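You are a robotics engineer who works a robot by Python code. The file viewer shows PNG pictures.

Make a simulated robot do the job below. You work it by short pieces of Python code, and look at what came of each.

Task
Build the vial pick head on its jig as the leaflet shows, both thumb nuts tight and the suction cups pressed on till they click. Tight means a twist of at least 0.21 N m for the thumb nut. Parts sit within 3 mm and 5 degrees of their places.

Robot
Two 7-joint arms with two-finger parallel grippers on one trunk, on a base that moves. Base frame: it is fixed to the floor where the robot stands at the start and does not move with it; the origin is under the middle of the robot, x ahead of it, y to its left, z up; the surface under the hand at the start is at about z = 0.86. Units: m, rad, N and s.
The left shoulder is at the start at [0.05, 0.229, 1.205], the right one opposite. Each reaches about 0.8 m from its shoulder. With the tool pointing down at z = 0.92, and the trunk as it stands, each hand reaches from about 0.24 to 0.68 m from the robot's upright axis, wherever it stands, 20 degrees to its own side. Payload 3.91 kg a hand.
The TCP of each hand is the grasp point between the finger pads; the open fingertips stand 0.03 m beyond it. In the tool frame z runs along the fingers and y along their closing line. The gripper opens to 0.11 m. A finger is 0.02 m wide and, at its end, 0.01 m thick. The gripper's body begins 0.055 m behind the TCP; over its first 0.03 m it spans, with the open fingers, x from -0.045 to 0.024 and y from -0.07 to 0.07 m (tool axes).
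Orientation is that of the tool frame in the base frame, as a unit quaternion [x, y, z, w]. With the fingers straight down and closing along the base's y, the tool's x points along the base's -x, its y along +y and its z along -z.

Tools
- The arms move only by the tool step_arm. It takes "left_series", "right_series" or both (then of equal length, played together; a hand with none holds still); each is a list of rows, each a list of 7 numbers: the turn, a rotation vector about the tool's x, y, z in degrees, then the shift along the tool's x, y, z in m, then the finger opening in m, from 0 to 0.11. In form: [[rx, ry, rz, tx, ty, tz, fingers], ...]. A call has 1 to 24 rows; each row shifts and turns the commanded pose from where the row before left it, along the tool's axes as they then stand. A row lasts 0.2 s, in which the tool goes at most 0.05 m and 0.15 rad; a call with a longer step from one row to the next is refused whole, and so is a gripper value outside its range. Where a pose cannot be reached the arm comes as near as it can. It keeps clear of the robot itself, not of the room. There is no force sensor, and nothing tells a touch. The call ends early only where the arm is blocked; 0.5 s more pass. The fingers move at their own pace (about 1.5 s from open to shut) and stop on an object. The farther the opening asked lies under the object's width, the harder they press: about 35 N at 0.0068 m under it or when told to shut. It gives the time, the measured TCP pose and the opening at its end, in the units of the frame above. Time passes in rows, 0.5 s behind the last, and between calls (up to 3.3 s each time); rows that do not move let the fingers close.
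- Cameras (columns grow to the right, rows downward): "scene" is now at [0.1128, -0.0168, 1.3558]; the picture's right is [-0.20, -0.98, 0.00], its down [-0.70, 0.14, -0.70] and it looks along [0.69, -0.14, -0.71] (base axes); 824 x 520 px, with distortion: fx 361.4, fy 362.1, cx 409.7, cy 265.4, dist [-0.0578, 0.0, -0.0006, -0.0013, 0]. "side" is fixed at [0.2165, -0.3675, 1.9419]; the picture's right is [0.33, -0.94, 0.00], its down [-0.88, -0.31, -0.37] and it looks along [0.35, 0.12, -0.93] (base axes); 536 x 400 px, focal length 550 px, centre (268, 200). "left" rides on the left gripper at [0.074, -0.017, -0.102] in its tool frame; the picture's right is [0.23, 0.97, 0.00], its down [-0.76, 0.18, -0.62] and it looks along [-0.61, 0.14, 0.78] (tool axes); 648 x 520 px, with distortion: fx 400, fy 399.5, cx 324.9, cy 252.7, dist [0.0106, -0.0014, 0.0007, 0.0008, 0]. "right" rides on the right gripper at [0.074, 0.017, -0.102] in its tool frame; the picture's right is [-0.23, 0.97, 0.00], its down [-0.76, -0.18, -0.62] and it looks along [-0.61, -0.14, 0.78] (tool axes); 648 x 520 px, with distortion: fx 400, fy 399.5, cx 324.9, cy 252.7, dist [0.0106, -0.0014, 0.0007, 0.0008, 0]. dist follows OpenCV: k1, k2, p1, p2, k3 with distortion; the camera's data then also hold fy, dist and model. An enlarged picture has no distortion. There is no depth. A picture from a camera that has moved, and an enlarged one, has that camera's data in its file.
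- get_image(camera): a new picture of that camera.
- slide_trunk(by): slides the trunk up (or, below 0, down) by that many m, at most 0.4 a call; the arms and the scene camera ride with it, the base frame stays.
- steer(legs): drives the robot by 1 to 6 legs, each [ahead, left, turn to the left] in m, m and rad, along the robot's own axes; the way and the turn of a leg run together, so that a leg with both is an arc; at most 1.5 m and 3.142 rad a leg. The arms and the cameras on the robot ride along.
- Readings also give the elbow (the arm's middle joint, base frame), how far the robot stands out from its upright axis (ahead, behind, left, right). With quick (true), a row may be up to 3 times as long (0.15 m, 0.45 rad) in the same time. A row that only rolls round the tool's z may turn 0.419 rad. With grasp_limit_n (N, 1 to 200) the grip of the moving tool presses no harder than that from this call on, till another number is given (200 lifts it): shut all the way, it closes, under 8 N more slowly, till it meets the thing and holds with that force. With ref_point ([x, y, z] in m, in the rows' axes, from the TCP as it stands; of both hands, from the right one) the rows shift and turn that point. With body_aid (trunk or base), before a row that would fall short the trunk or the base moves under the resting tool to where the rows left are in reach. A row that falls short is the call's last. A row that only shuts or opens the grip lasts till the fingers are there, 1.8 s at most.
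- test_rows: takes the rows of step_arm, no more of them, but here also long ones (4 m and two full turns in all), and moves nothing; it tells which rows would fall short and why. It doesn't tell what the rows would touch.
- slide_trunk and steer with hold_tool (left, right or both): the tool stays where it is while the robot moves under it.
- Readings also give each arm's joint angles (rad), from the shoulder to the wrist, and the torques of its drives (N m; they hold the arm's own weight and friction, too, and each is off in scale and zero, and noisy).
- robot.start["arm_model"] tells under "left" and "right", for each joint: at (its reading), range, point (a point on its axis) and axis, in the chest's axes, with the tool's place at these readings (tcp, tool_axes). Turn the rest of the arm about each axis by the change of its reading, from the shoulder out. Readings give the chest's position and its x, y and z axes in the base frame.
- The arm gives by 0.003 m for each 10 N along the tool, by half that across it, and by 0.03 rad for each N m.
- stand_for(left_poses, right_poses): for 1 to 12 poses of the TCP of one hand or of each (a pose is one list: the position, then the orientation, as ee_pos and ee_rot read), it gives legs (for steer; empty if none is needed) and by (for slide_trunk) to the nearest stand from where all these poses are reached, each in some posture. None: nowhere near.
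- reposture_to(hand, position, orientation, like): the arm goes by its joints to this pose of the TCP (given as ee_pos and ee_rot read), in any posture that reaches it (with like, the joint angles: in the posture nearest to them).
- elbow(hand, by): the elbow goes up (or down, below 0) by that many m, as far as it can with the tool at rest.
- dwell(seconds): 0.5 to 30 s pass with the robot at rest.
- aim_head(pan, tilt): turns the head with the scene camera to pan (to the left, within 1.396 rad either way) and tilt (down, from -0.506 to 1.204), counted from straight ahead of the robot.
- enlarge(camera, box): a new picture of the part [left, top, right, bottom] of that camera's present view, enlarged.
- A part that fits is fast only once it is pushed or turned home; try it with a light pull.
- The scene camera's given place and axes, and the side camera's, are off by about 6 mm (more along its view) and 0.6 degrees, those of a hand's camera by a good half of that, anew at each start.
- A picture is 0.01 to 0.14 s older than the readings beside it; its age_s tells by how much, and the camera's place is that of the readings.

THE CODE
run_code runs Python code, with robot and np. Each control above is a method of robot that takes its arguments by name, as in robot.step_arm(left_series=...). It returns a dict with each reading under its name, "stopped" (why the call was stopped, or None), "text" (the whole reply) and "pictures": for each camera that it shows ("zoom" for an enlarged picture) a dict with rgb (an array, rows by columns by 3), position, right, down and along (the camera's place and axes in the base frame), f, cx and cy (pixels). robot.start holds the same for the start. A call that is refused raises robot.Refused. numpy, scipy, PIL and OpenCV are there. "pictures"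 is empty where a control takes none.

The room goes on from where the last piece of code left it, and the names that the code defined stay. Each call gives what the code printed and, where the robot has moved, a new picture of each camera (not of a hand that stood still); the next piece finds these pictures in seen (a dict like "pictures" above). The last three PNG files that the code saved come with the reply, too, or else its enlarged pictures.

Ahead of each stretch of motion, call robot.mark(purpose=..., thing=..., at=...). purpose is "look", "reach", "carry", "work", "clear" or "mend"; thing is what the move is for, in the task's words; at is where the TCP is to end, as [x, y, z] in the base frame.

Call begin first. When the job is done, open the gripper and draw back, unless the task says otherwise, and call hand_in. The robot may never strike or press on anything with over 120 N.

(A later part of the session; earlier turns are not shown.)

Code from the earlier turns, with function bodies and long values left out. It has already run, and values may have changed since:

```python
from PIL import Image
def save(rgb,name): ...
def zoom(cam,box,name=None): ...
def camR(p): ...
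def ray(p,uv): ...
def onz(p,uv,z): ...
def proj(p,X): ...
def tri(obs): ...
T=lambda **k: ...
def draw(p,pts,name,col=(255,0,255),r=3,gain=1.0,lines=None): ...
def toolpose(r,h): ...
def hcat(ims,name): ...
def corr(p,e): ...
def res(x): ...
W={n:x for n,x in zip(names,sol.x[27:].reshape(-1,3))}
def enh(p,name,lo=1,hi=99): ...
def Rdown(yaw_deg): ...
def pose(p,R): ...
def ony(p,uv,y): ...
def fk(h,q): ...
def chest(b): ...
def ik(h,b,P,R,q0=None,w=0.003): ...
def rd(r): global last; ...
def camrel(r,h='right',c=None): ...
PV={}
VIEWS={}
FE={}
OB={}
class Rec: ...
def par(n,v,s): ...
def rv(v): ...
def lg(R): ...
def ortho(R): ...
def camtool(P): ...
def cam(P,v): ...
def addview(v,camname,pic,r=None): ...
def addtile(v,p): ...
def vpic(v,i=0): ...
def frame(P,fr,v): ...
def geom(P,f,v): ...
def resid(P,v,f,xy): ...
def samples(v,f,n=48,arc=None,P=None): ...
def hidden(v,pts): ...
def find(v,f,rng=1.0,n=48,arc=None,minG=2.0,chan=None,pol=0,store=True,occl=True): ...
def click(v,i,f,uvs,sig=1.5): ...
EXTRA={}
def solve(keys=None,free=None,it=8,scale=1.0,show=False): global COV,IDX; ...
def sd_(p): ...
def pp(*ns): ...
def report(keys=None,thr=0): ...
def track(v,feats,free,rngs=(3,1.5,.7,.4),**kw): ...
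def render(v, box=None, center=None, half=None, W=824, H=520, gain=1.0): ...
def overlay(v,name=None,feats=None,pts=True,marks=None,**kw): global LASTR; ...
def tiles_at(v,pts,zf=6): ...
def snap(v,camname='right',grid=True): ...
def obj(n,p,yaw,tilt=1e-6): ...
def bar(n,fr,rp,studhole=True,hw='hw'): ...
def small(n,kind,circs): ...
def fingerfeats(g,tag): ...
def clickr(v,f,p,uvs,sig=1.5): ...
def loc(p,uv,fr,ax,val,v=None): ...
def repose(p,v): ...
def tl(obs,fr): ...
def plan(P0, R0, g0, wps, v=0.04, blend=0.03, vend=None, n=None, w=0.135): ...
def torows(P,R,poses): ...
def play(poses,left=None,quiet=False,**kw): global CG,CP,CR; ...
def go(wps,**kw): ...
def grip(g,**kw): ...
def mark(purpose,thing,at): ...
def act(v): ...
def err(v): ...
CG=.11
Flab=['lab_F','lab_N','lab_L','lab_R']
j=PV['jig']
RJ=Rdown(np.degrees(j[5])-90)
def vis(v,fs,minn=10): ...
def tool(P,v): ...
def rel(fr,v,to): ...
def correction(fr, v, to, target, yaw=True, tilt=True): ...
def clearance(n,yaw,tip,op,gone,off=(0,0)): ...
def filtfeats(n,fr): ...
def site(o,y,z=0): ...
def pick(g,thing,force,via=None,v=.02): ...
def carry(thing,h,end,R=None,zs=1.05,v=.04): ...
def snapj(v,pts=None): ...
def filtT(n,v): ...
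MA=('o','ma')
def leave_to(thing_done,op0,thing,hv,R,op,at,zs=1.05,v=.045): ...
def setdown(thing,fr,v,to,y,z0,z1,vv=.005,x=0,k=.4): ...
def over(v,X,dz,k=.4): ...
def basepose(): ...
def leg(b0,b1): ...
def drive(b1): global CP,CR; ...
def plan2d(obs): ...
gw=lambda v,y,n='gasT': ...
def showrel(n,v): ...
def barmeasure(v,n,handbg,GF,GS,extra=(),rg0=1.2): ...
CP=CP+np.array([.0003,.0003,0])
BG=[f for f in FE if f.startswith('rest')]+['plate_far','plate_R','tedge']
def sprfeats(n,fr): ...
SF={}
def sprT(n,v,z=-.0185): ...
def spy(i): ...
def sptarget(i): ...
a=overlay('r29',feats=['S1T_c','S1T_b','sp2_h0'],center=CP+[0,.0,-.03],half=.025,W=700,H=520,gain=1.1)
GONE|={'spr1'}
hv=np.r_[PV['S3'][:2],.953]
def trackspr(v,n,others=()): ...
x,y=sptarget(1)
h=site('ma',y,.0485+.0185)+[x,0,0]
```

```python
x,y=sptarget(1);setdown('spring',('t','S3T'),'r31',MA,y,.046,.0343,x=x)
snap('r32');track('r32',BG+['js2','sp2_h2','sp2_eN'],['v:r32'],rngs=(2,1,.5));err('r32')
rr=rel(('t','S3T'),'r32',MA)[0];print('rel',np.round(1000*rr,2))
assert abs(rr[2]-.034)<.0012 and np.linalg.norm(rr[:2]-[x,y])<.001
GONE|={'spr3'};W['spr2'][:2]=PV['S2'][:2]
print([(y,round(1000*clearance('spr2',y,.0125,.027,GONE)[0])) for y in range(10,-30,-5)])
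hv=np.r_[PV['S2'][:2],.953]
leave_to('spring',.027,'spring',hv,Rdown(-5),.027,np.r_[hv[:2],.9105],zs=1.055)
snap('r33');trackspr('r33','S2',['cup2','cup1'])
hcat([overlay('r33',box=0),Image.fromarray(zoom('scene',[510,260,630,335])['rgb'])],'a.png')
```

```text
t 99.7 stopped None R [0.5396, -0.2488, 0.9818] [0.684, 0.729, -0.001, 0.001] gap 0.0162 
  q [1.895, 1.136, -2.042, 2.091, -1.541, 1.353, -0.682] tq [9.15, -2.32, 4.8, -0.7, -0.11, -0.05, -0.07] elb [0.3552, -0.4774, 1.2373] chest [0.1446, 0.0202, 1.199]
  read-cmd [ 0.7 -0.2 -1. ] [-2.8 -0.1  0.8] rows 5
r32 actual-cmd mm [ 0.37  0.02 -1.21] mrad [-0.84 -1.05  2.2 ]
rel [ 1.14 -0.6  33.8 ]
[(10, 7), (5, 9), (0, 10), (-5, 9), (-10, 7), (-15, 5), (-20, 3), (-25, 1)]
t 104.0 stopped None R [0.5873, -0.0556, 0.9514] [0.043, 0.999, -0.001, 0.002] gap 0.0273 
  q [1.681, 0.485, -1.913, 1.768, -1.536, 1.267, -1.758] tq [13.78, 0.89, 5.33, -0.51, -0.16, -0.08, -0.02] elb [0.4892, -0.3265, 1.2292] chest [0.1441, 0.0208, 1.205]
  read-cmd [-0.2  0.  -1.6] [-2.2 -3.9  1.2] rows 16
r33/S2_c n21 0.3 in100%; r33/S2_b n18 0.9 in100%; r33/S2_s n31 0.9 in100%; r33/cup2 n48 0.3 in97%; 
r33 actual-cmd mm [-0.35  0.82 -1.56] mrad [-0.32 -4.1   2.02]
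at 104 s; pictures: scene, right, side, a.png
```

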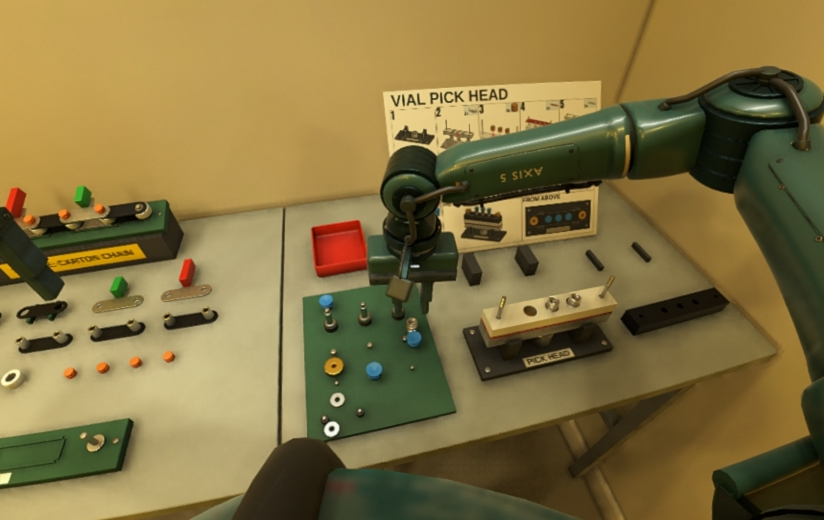

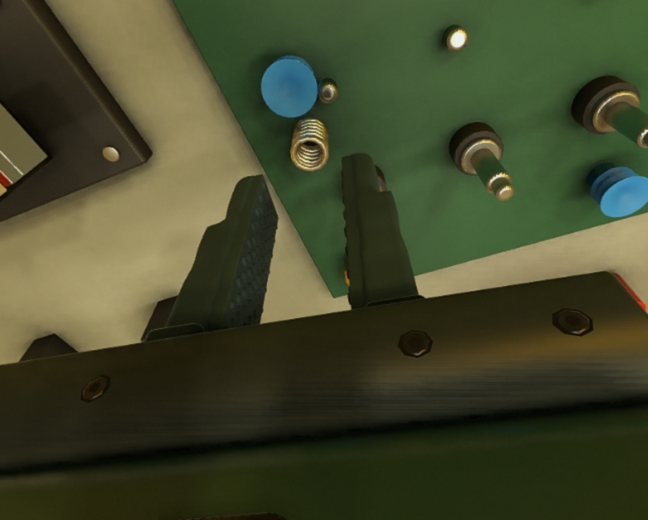

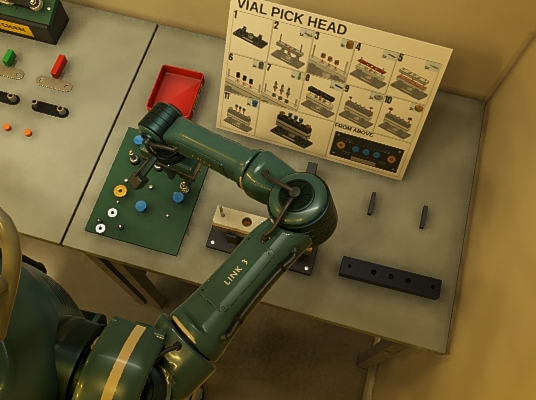

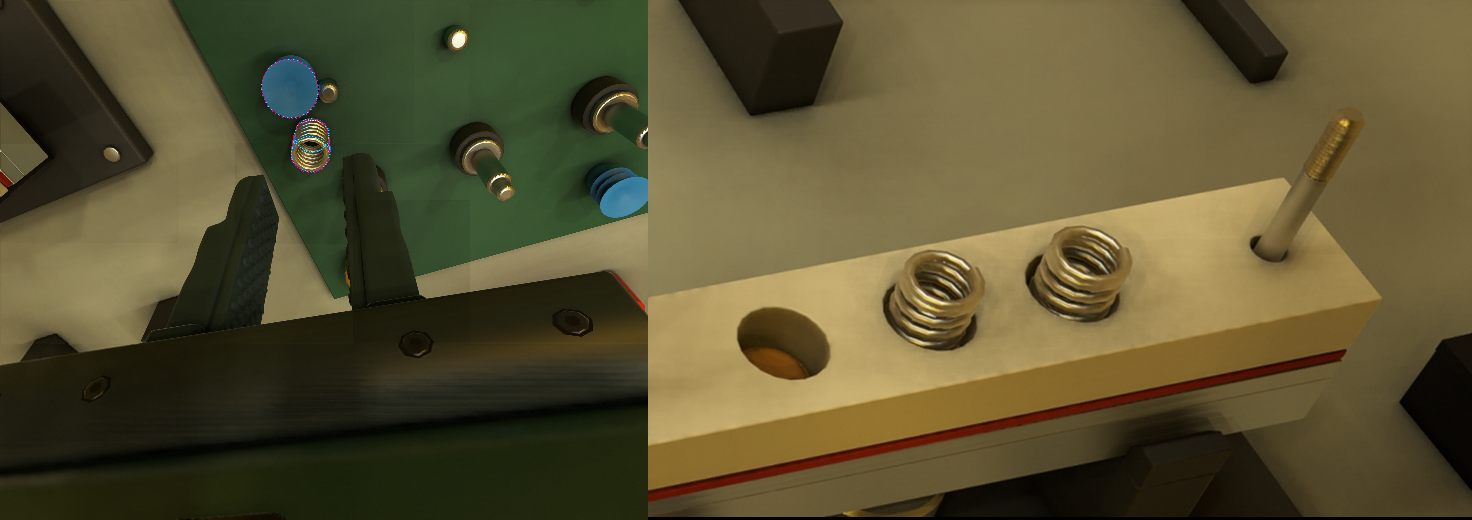

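```python
CP=CP+np.array([0,0,-.001])
KK=np.array([.8,.6,.3])
def setdown(thing,fr,v,to,y,z0,z1,vv=.005,x=0):
    P1,R1=correction(fr,v,to,[x,y,z0],yaw=False,tilt=False);P1=P1+KK*(tool(PV,v)[0]-CP);P2=P1+[0,0,z1-z0]
    mark('carry',thing,P2);go([(P1,R1,CG),(P2,R1,CG)],v=vv,blend=.0005)
def over(v,X,dz):
    p,R=tool(PV,v);return np.array(X)-R@np.array([0,0,dz])-(1-KK)*(p-CP)
pick(over('r33',PV['S2'][:3],.0188),'spring',10)
assert .012<last['right_finger_gap']<.018
x,y=sptarget(2);h=site('ma',y,.0478+.0185)+[x,0,0]
carry('spring',h,h-[0,0,.014],zs=1.058)
snapj('34')
track('r34',BG+['js2','sp2_eN'],['v:r34'],rngs=(2,1,.5));err('r34');report([k for k in OB if k[0] in('r34','s34')],1.2)
ks=sprT('S2T','34');pp('S2T')
print('rel',[np.round(1000*x,2) for x in rel(('t','S2T'),'r34',MA)])
hcat([overlay('r34',feats=['S2T_c','S2T_b','sp2_h2','ma_tipL','sp2_sL'],center=CP+[0,.02,-.02],half=.04,W=700,H=700,gain=1.1),overlay('s34',center=CP-[0,0,.033],half=.025,W=700,H=700,gain=1.2)],'a.png')
```

```text
t 106.3 stopped None R [0.5865, -0.0556, 0.9114] [0.044, 0.999, 0.001, -0.001] gap 0.0164 
  q [1.604, 0.464, -1.948, 1.724, -1.597, 1.21, -1.761] tq [13.53, 0.2, 5.17, -0.55, 0.01, 0.04, -0.08] elb [0.4905, -0.3159, 1.2091] chest [0.1441, 0.0208, 1.205]
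  read-cmd [-1.   0.3  0.3] [ 2.1  1.9 -0.8] rows 1
t 110.1 stopped None R [0.5354, -0.2158, 0.9939] [0.683, 0.73, 0.0, 0.001] gap 0.0162 
  q [1.911, 1.049, -2.032, 2.119, -1.513, 1.346, -0.579] tq [9.45, -1.21, 4.84, -0.34, -0.19, -0.1, 0.01] elb [0.3728, -0.4573, 1.2503] chest [0.1438, 0.0188, 1.2019]
  read-cmd [-1.1 -0.5 -1.1] [-1.4 -1.5  3.6] rows 17
r34 actual-cmd mm [-0.89 -0.53 -0.23] mrad [-1.03 -3.79  3.62]

S2T [ -0.17   0.1  -19.58  -5.71   8.14   0.  ] +- [0.16 0.11 0.17 7.03 7.47 0.  ]
rel [array([-0.31, 33.3 , 46.49]), array([    3.82,     6.95, -1568.32])]
at 110 s; pictures: scene, right, side, a.png
```

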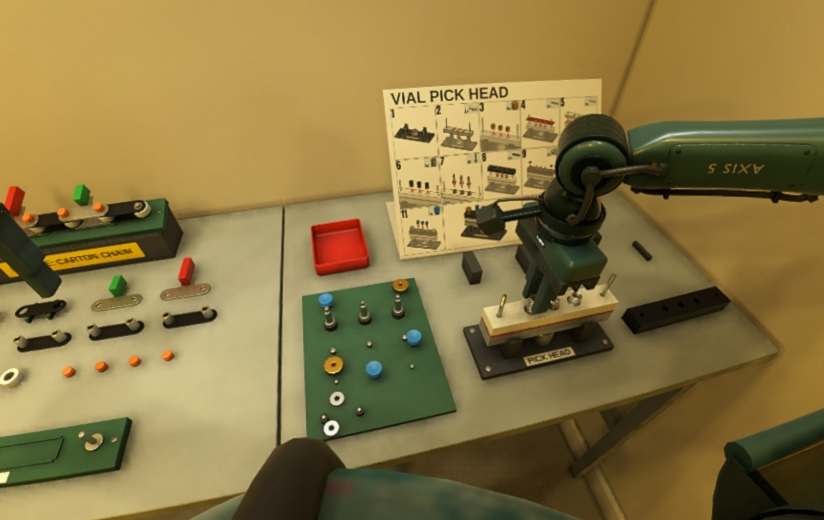

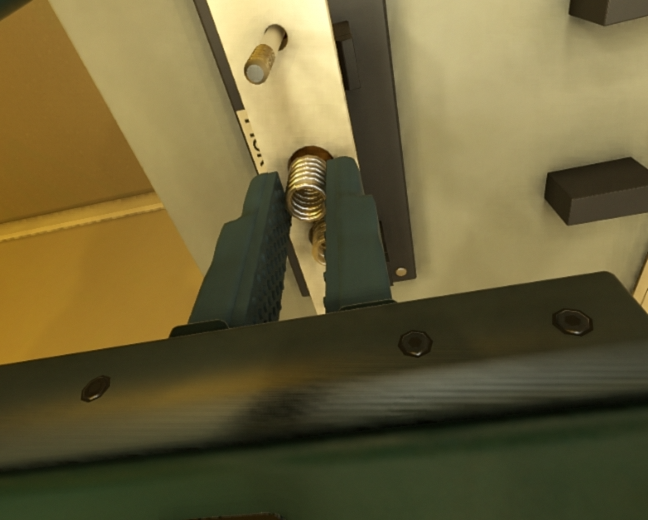

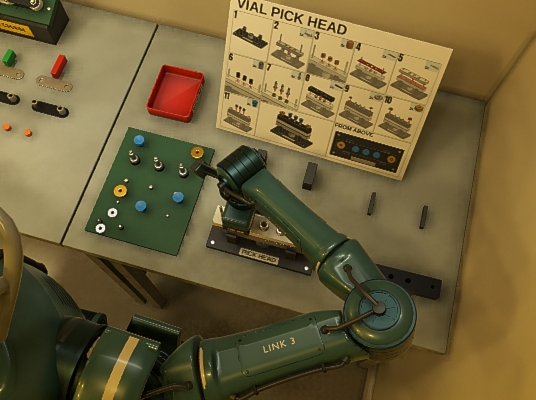

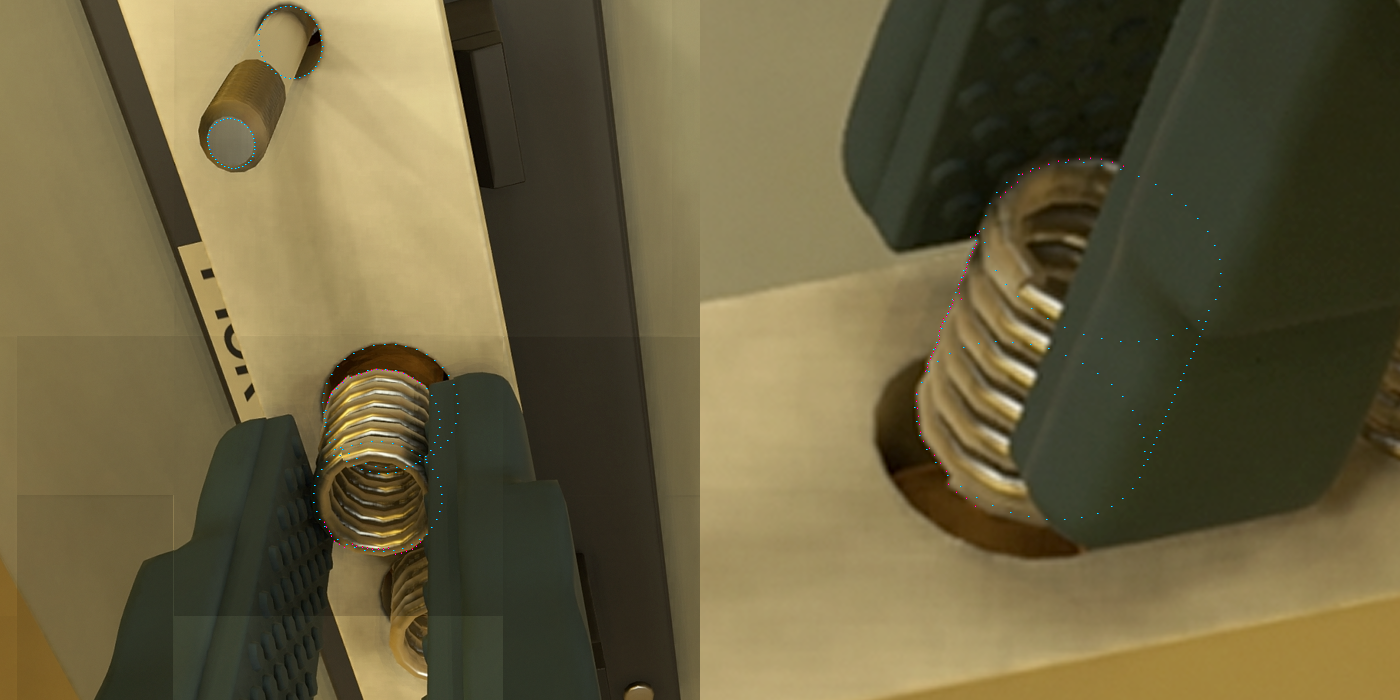

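```python
x,y=sptarget(2);setdown('spring',('t','S2T'),'r34',MA,y,.046,.0343,x=x)
snap('r35');track('r35',BG+['js2','sp2_eN','ma_tipL'],['v:r35'],rngs=(2,1,.5));err('r35')
rr=rel(('t','S2T'),'r35',MA)[0];print('rel',np.round(1000*rr,2))
assert abs(rr[2]-.034)<.0012 and np.linalg.norm(rr[:2]-[x,y])<.001
GONE|={'spr2'}
hv=np.r_[W['stem3'][:2]+[.0005,0],.957]
leave_to('spring',.027,'stem',hv,RJ,.024,np.r_[hv[:2],.92],zs=1.055)
snap('r36');snap('s36','scene');VIEWS['s36']['toolview']='r36'
tiles_at('s36',[j[:3]+[-.03,.085,-.02],j[:3]+[-.03,-.06,-.02],j[:3]+[0,0,.06],W['stem1']-[0,0,.02]])
track('s36',['js0','js1','js3']+Flab,['v:s36'],rngs=(2,1,.5))
track('r36',['cup1','cup2'],['v:r36'],rngs=(2,1,.5));err('r36')
pa=render('r36',center=W['stem3']-[0,0,.02],half=.025,W=700,H=900);pb=render('r27',center=W['stem3']-[0,0,.02],half=.025,W=700,H=900)
hcat([Image.fromarray(pa['rgb']),Image.fromarray(pb['rgb'])],'a.png')
pc_=render('s36',center=W['stem1']-[0,0,.022],half=.025,W=700,H=900);hcat([Image.fromarray(pc_['rgb']),overlay('s36',center=site('ma',0,.03),half=.06,W=900,H=900)],'b.png')
```

```text
t 111.3 stopped None R [0.5371, -0.2158, 0.9828] [0.683, 0.73, 0.0, 0.001] gap 0.0162 
  q [1.881, 1.042, -2.042, 2.112, -1.543, 1.319, -0.572] tq [9.82, -1.52, 4.56, -0.73, -0.15, -0.05, -0.04] elb [0.3776, -0.4569, 1.2437] chest [0.1438, 0.0188, 1.2019]
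  read-cmd [ 0.6 -0.6  0.1] [-1.4 -1.5  3.6] rows 5
r35 actual-cmd mm [-0.1  -0.18 -0.22] mrad [-0.16 -3.94  4.1 ]
rel [ 0.52 33.7  34.24]
t 114.3 stopped None R [0.6189, -0.0399, 0.9571] [0.683, 0.73, -0.001, 0.001] gap 0.0242 
  q [1.723, 0.389, -1.958, 1.604, -1.436, 1.241, -0.436] tq [14.62, 0.71, 5.11, -0.81, -0.21, -0.07, 0.02] elb [0.4975, -0.2979, 1.2435] chest [0.1442, 0.0201, 1.205]
  read-cmd [-0.9 -0.9  0.1] [-2.8 -0.1  3.6] rows 10
r36 actual-cmd mm [-0.47 -0.46  0.5 ] mrad [-2.13 -0.92  4.44]
at 114 s; pictures: scene, right, side, a.png, b.png
```

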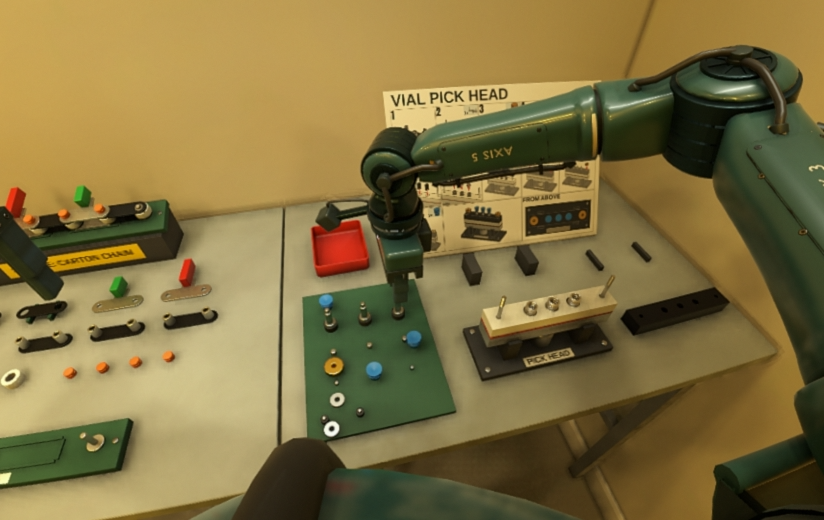

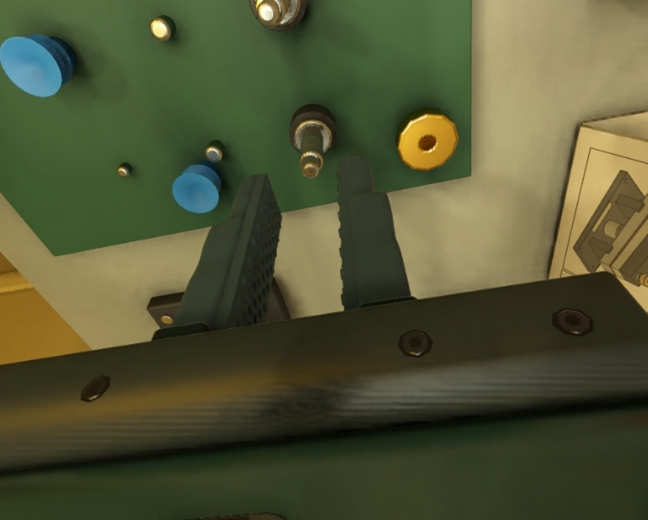

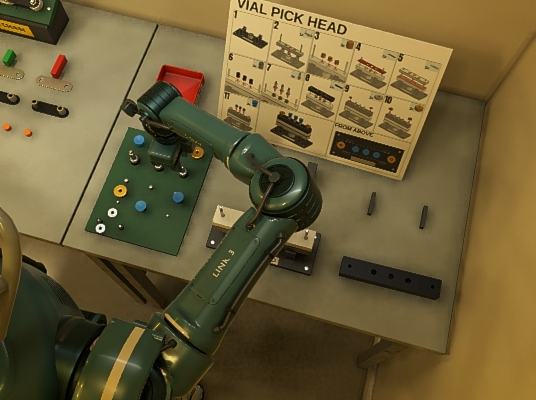

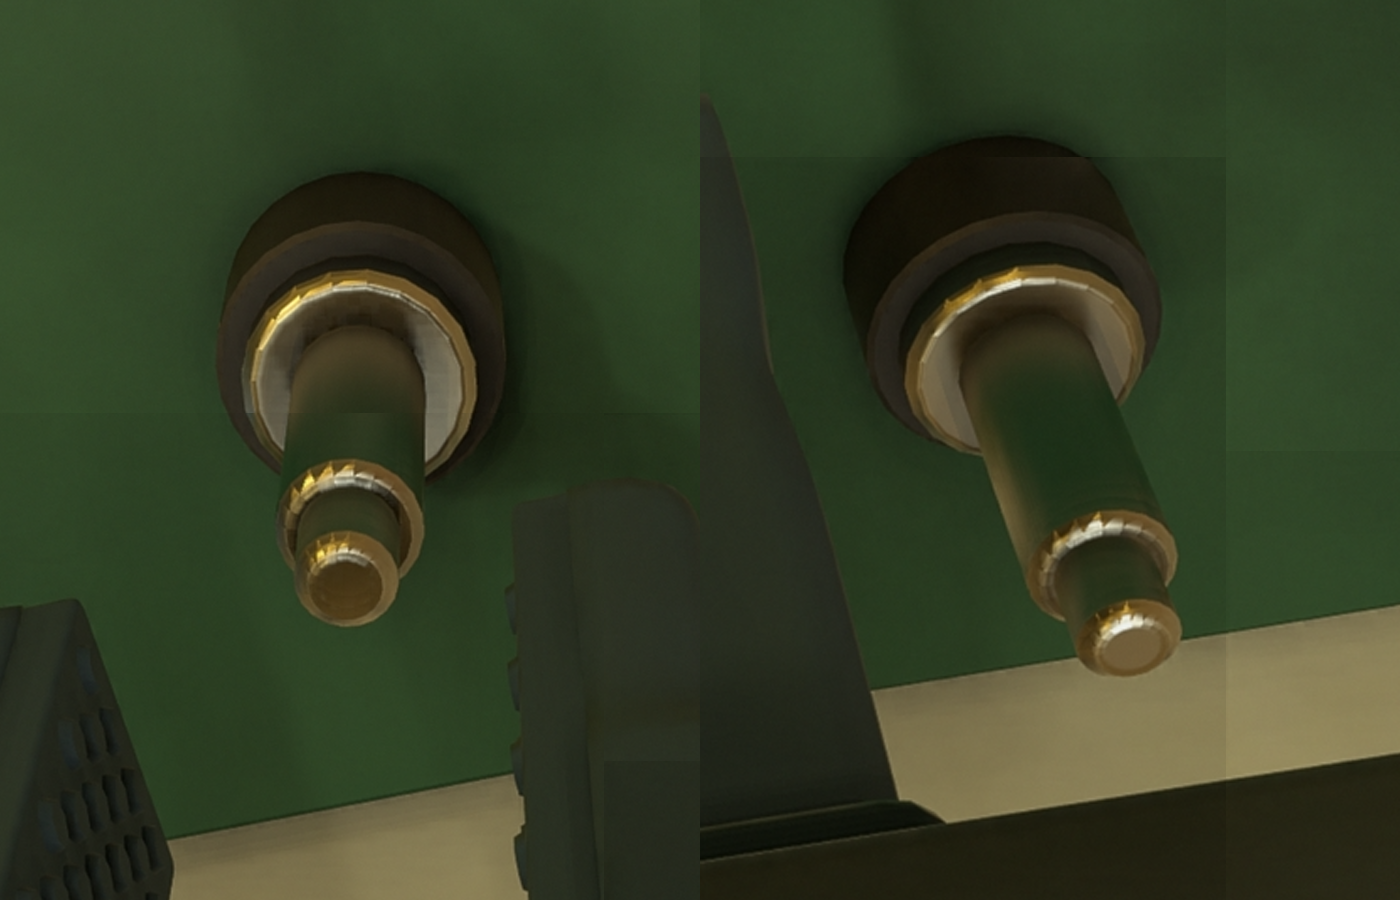

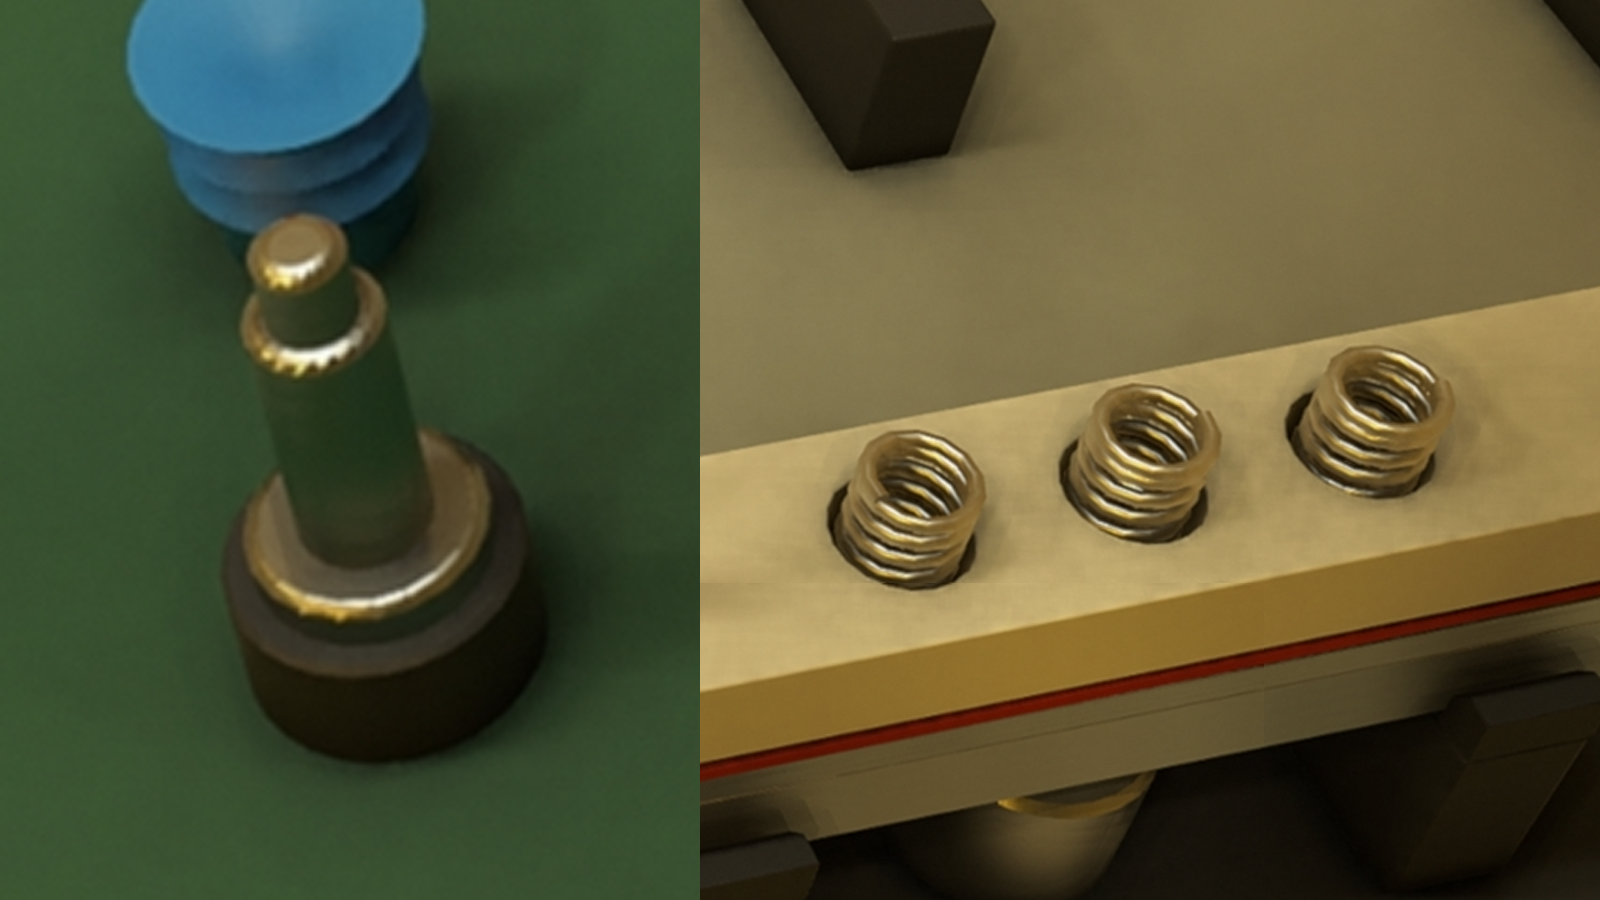

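```python
par('gst',[.0033,-.001,.0049,-.008,.0086,-.031,.011,-.036],[.001,1e-6,.001,.003,.001,.004,.001,.004])
def stemfeats(n,fr):
    for k,s in enumerate(('n','s','f','h')):FE[n+'_'+s]=('circle',fr,lambda P,k=k:(0,0,P['gst'][2*k+1],P['gst'][2*k]))
    FE[n+'_y']=('cyl',fr,lambda P:(0,0,-.028,-.011,P['gst'][2]))
    return {n+'_n':{},n+'_s':dict(arc=(-95,95)),n+'_f':dict(arc=(-110,110))}
TF={}
for i in(1,2,3):
    n='T%d'%i;par(n,[*W['stem%d'%i][:2]+[.0005,0],.9135,0,0,0],[.003]*3+[.003,.003,1e-6]);TF[n]=stemfeats(n,('o',n))
EXTRA['tz']=lambda P:np.array([P['T1'][2]-P['T2'][2],P['T1'][2]-P['T3'][2]])/.0001
for v,p,c in[('r36',pa,dict(n=[(347,530),(398,578),(347,627),(296,578)],s=[(350,458),(424,525),(278,528)],f=[(360,269),(477,385),(243,385)],h=[(360,222),(506,360),(217,360)])),
             ('r27',pb,dict(n=[(430,598),(481,635),(425,676),(378,645)],s=[(410,510),(477,558),(329,580)],f=[(335,264),(445,340),(205,385)],h=[(330,212),(461,310),(167,350)]))]:
    for s,uv in c.items():clickr(v,'T3_'+s,p,uv,3)
for s,uv in dict(n=[(298,213),(348,252),(298,294),(248,258)],s=[(315,376),(386,305),(241,325)],f=[(360,620),(490,510),(246,530)],h=[(370,675),(527,530),(223,570)]).items():clickr('s36','T1_'+s,pc_,uv,5)
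solve([k for k in OB if k[1][:2] in TF],['T1','T2','T3','gst'],scale=5);pp('T3','gst')
use={'r36':['T3','T2'],'r27':['T3','T2'],'r6':['T3','T2'],'r30':['T2'],'r33':['T2','T1'],'s36':['T1'],'s1':['T1','T2','T3'],'r1':['T2','T3']}
for rg in(1,.6,.3):
    for v,ns in use.items():
        for n in ns:
            for f,k in TF[n].items():
                if find(v,f,rg,**k):OB[(v,f)]['sig']*=2;OB[(v,f)]['raw']*=2
    ks=[k for k in OB if k[1][:2] in TF];solve(ks,['T1','T2','T3','gst','v:r36'],scale=3*rg)
solve(ks+[k for k in OB if k[0]=='r36' and k not in ks],['T1','T2','T3','gst','v:r36'])
report(ks,1);pp('T1','T2','T3','gst');err('r36')
for i in range(3):
    n='Q%d'%i;par(n,[*sptarget(i),.034,0,0,0],[.001,.001,.0005,1e-6,1e-6,1e-6]);d=sprfeats(n,('c',MA,n))
    for rg in(1.5,.8,.5):
        ks=[]
        for f,k in{n+'_c':dict(arc=(90,270)),n+'_s':dict(n=64)}.items():
            FE[n+'_s']=('cyl',('c',MA,n),lambda P:(0,0,-.009,-.002,P['gspr'][0]))
            if find('s36',f,rg,**k):ks.append(('s36',f))
        solve(ks,[n],scale=4*rg)
    pp(n)
hcat([overlay('r36',center=W['stem3']-[0,0,.02],half=.02,W=600,H=800),overlay('s36',center=site('ma',0,.03),half=.055,W=1000,H=800)],'a.png')
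```

```text
T3 [619.79 -38.68 915.41   0.07   0.5    0.  ] +- [0.07 0.17 0.26 2.86 2.34 0.  ]
gst [  3.37  -1.     4.93  -8.33   8.76 -32.28  10.92 -35.93] +- [0.07 0.   0.09 0.29 0.1  0.35 0.1  0.36]
r6/T2_n n41 1.1 in75%; r33/T2_n n45 1.1 in86%; r33/T2_s n24 1.1 in87%; 
T1 [612.96  71.28 915.57   0.44   2.63   0.  ] +- [0.08 0.06 0.08 2.3  2.5  0.  ]
T2 [616.61  16.34 915.57   0.79  -1.77   0.  ] +- [0.02 0.03 0.05 1.29 1.29 0.  ]
T3 [620.14 -38.67 915.52   2.33   1.54   0.  ] +- [0.03 0.05 0.07 1.92 1.49 0.  ]
gst [  3.05  -1.     4.67  -8.1    8.42 -32.43  10.87 -36.2 ] +- [0.02 0.   0.02 0.08 0.02 0.09 0.1  0.33]
r36 actual-cmd mm [-0.47 -0.41  0.58] mrad [-2.48 -1.21  4.57]
Q0 [ -0.06 -34.08  34.02   0.     0.     0.  ] +- [0.3  0.35 0.43 0.   0.   0.  ]
Q1 [ 0.65  0.09 34.17  0.    0.    0.  ] +- [0.31 0.32 0.44 0.   0.   0.  ]
Q2 [ 0.16 33.87 34.23  0.    0.    0.  ] +- [0.31 0.28 0.44 0.   0.   0.  ]
at 114 s; pictures: a.png
```

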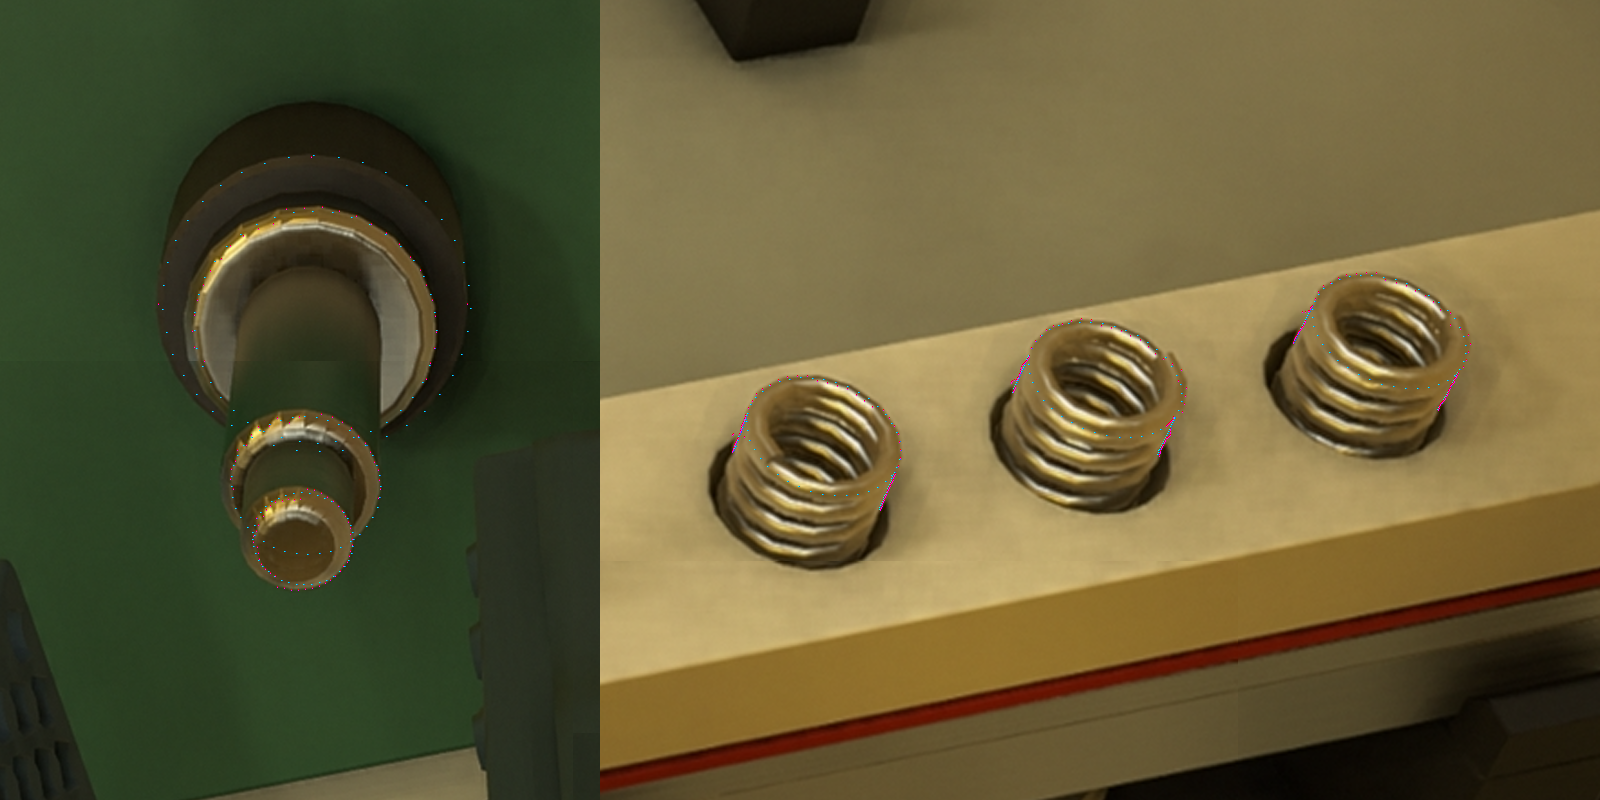

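```python
pick(over('r36',PV['T3'][:3],.003),'stem',12)
assert .006<last['right_finger_gap']<.011
def qsite(i,z):return site('ma',0,0)+frame(PV,MA,None)[1]@np.r_[PV['Q%d'%i][:2],z]
h=qsite(0,.0835+.003)
carry('stem',h,h-[0,0,.0135],zs=1.072)
def stemT(n,v):
    par(n,[0,0,-.003,0,0,0],[.001,.0002,.0007,.01,.01,1e-6]);stemfeats(n,('t',n));ks=set()
    FE[n+'_p']=('cyl',('t',n),lambda P:(0,0,-.043,-.039,P['spig'][0]))
    for rg in(1.2,.7,.4):
        for vv,f,k in[('r',n+'_n',{}),('r',n+'_s',dict(arc=(-95,95))),('r',n+'_f',dict(arc=(-100,100))),('s',n+'_f',dict(arc=(-100,-10))),('s',n+'_n',dict(arc=(-170,-30)))]:
            if find(vv+v,f,rg,n=72,**k):ks.add((vv+v,f));OB[(vv+v,f)]['sig']*=2;OB[(vv+v,f)]['raw']*=2
        solve(ks,[n],scale=3*rg)
    report(list(ks));return ks
par('spig',.0048,.001)
snapj('37')
track('r37',BG+['js2','sp2_eN'],['v:r37'],rngs=(2,1,.5));err('r37');report([k for k in OB if k[0] in('r37','s37')],1.2)
ks=stemT('T3T','37');pp('T3T')
print('rel',[np.round(1000*x,2) for x in rel(('t','T3T'),'r37',MA)])
hcat([overlay('r37',feats=[k[1] for k in ks if k[0][0]=='r']+['Q0_c','Q1_c','Q2_c'],center=CP+[0,.01,-.033],half=.035,W=800,H=900,gain=1.1),overlay('s37',feats=[k[1] for k in ks]+['Q0_c'],center=CP-[0,0,.033],half=.025,W=700,H=900,gain=1.2)],'a.png')
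```

```text
t 116.6 stopped None R [0.6194, -0.038, 0.9196] [0.683, 0.73, 0.0, 0.001] gap 0.0091 
  q [1.651, 0.367, -1.99, 1.569, -1.492, 1.183, -0.433] tq [14.69, 0.66, 5.25, -0.91, -0.14, 0.0, -0.03] elb [0.4999, -0.2897, 1.2224] chest [0.1442, 0.0202, 1.205]
  read-cmd [-0.8  0.5  1.5] [-1.4 -1.5  3.6] rows 1
t 119.6 stopped None R [0.5404, -0.2829, 1.0158] [0.682, 0.731, 0.002, 0.002] gap 0.0089 
  q [1.995, 1.234, -2.051, 2.072, -1.492, 1.436, -0.805] tq [8.27, -3.08, 5.08, -0.39, -0.19, -0.09, 0.01] elb [0.3224, -0.4919, 1.2418] chest [0.1449, 0.02, 1.2018]
  read-cmd [ 0.  -0.   0.6] [ 0.2 -5.7  6.5] rows 13
r37 actual-cmd mm [-0.44 -0.04 -0.57] mrad [-1.76 -5.51  5.63]

r37/T3T_f n15 1.0 in73%; s37/T3T_f n18 0.5 in100%; r37/T3T_s n22 1.3 in95%; s37/T3T_n n17 0.8 in100%; r37/T3T_n n32 1.7 in59%; 
T3T [  0.71   0.38  -4.48 -34.39  -3.09   0.  ] +- [0.1  0.06 0.16 4.27 2.47 0.  ]
rel [array([ -0.09, -34.81,  81.46]), array([  -26.9 ,    18.62, -1566.24])]
at 120 s; pictures: scene, right, side, a.png
```

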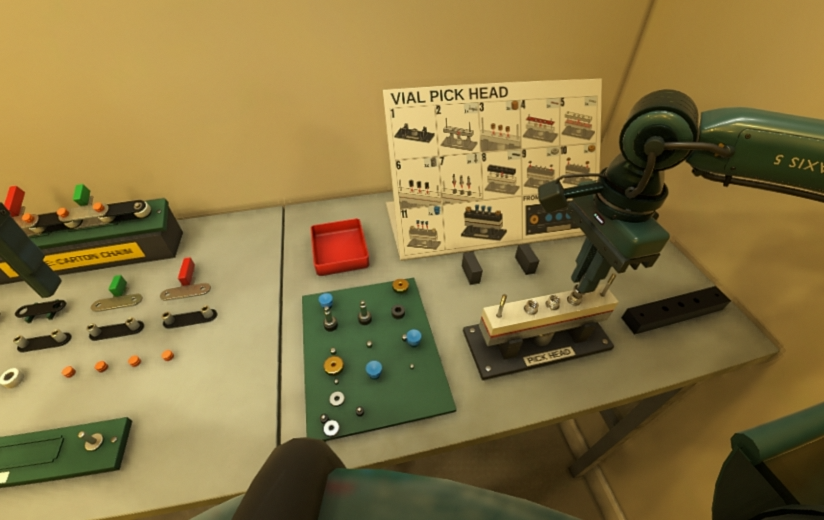

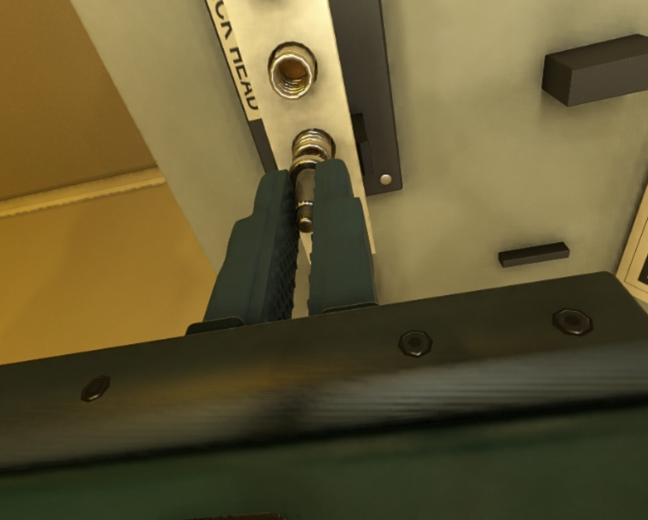

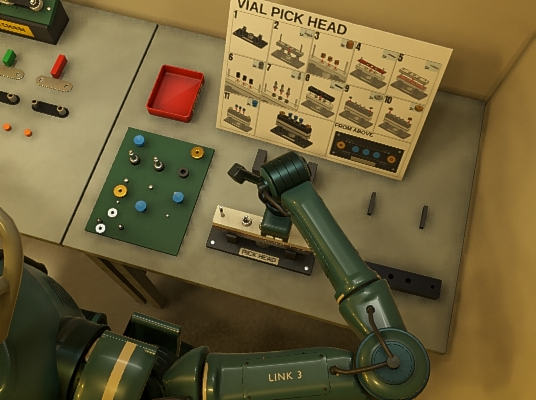

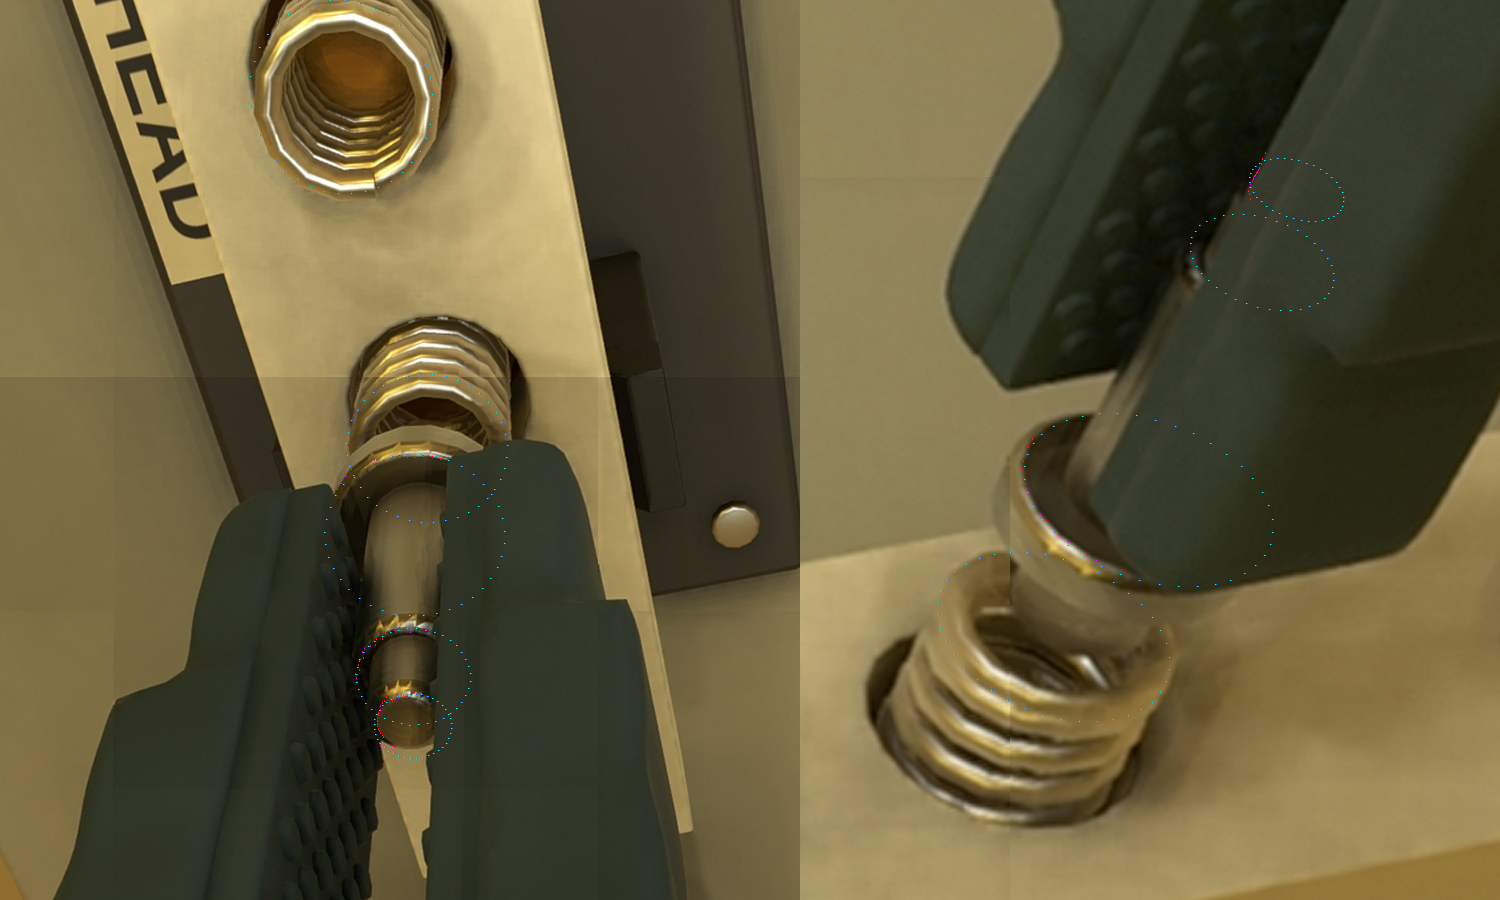

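```python
ph=render('r37',center=CP+[0,.01,-.033],half=.035,W=800,H=900);psn=render('s37',center=CP-[0,0,.033],half=.025,W=700,H=900)
for k in ks:OB.pop(k,None)
par('T3T',[0,0,-.003,0,0,0],[.001,.0001,.001,.002,.006,1e-6])
clickr('r37','T3T_f',ph,[(418,440),(380,447),(345,478)],1.5);clickr('r37','T3T_s',ph,[(410,613),(375,627)],1.5);clickr('r37','T3T_n',ph,[(405,680),(405,748),(376,700)],1.5)
clickr('s37','T3T_f',psn,[(208,470),(232,535),(285,577),(275,414)],2)
ks=[('r37','T3T_f'),('r37','T3T_s'),('r37','T3T_n'),('s37','T3T_f')];solve(ks,['T3T'],scale=3);pp('T3T');report(ks)
def sprtop(v,i,arc=None,sv=None):
    n='Q%d'%i
    for rg in(.9,.5):
        find(v,n+'_c',rg,**({} if arc is None else dict(arc=arc)))
        solve([k for k in OB if k[1][:2]==n],[n],scale=4*rg)
sprtop('r37',1,(80,280));pp('Q1')
print('rel',[np.round(1000*x,2) for x in rel(('t','T3T'),'r37',MA)],'spigot end',np.round(1000*(lambda p,R:frame(PV,MA,None)[1].T@(p+R@[0,0,-.045]-site('ma',0)))(*frame(PV,('t','T3T'),'r37')),2))
FE['T3T_e']=('circle',('t','T3T'),lambda P:(0,0,-.045,.0048))
hcat([overlay('r37',feats=['T3T_f','T3T_s','T3T_n','Q0_c','Q1_c'],center=CP+[0,.01,-.033],half=.035,W=800,H=900,gain=1.1),overlay('s37',feats=['T3T_f','T3T_e','Q0_c'],center=CP-[0,0,.033],half=.025,W=700,H=900,gain=1.2)],'a.png')
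```

```text
T3T [ 0.3   0.08 -5.7  -0.17  3.5   0.  ] +- [0.13 0.07 0.19 1.87 3.39 0.  ]
r37/T3T_f n3 0.1 in100%; r37/T3T_s n2 0.4 in100%; r37/T3T_n n3 0.6 in100%; s37/T3T_f n4 0.3 in100%; 
Q1 [ 0.59  0.36 34.11  0.    0.    0.  ] +- [0.03 0.04 0.09 0.   0.   0.  ]
rel [array([ -0.39, -34.4 ,  80.24]), array([    5.18,    -3.  , -1566.31])] spigot end [ -0.15 -34.34  35.24]
at 120 s; pictures: a.png
```

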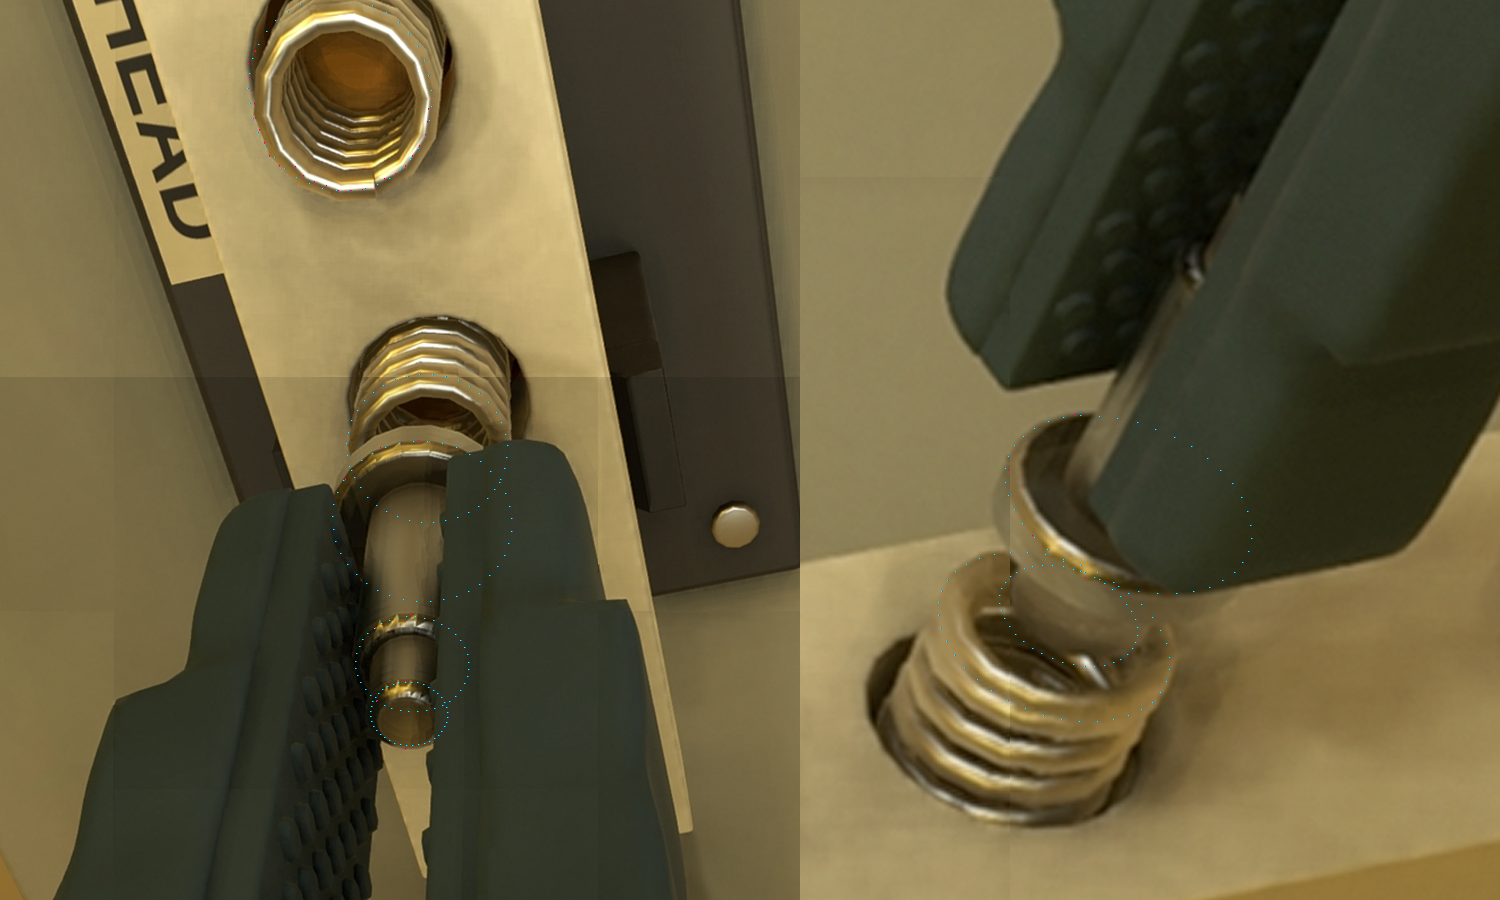

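```python
setdown('stem',('t','T3T'),'r37',MA,-.0341,.0797,.0702,x=-.0001,vv=.004)
snapj('38');track('r38',BG+['js2','sp2_eN'],['v:r38'],rngs=(2,1,.5));err('r38')
print('rel',[np.round(1000*x,2) for x in rel(('t','T3T'),'r38',MA)])
hcat([overlay('r38',feats=['T3T_f','T3T_s','T3T_n','Q0_c','Q1_c'],center=CP+[0,.01,-.033],half=.035,W=800,H=900,gain=1.1),overlay('s38',feats=['T3T_f','Q0_c'],center=CP-[0,0,.033],half=.025,W=700,H=900,gain=1.2)],'a.png')
```

```text
t 120.8 stopped None R [0.5404, -0.283, 1.006] [0.682, 0.731, 0.002, 0.002] gap 0.0089 
  q [1.972, 1.232, -2.058, 2.072, -1.511, 1.414, -0.801] tq [8.73, -2.54, 5.07, -0.77, -0.19, -0.09, 0.02] elb [0.3287, -0.4881, 1.2397] chest [0.145, 0.0201, 1.2018]
  read-cmd [ 0.1 -0.4  1.1] [ 0.2 -5.7  6.5] rows 5
r38 actual-cmd mm [-0.25 -0.33 -0.14] mrad [-2.02 -5.16  5.53]
rel [array([ -0.28, -34.4 ,  70.45]), array([    4.71,    -2.9 , -1566.41])]
at 121 s; pictures: scene, right, side, a.png
```

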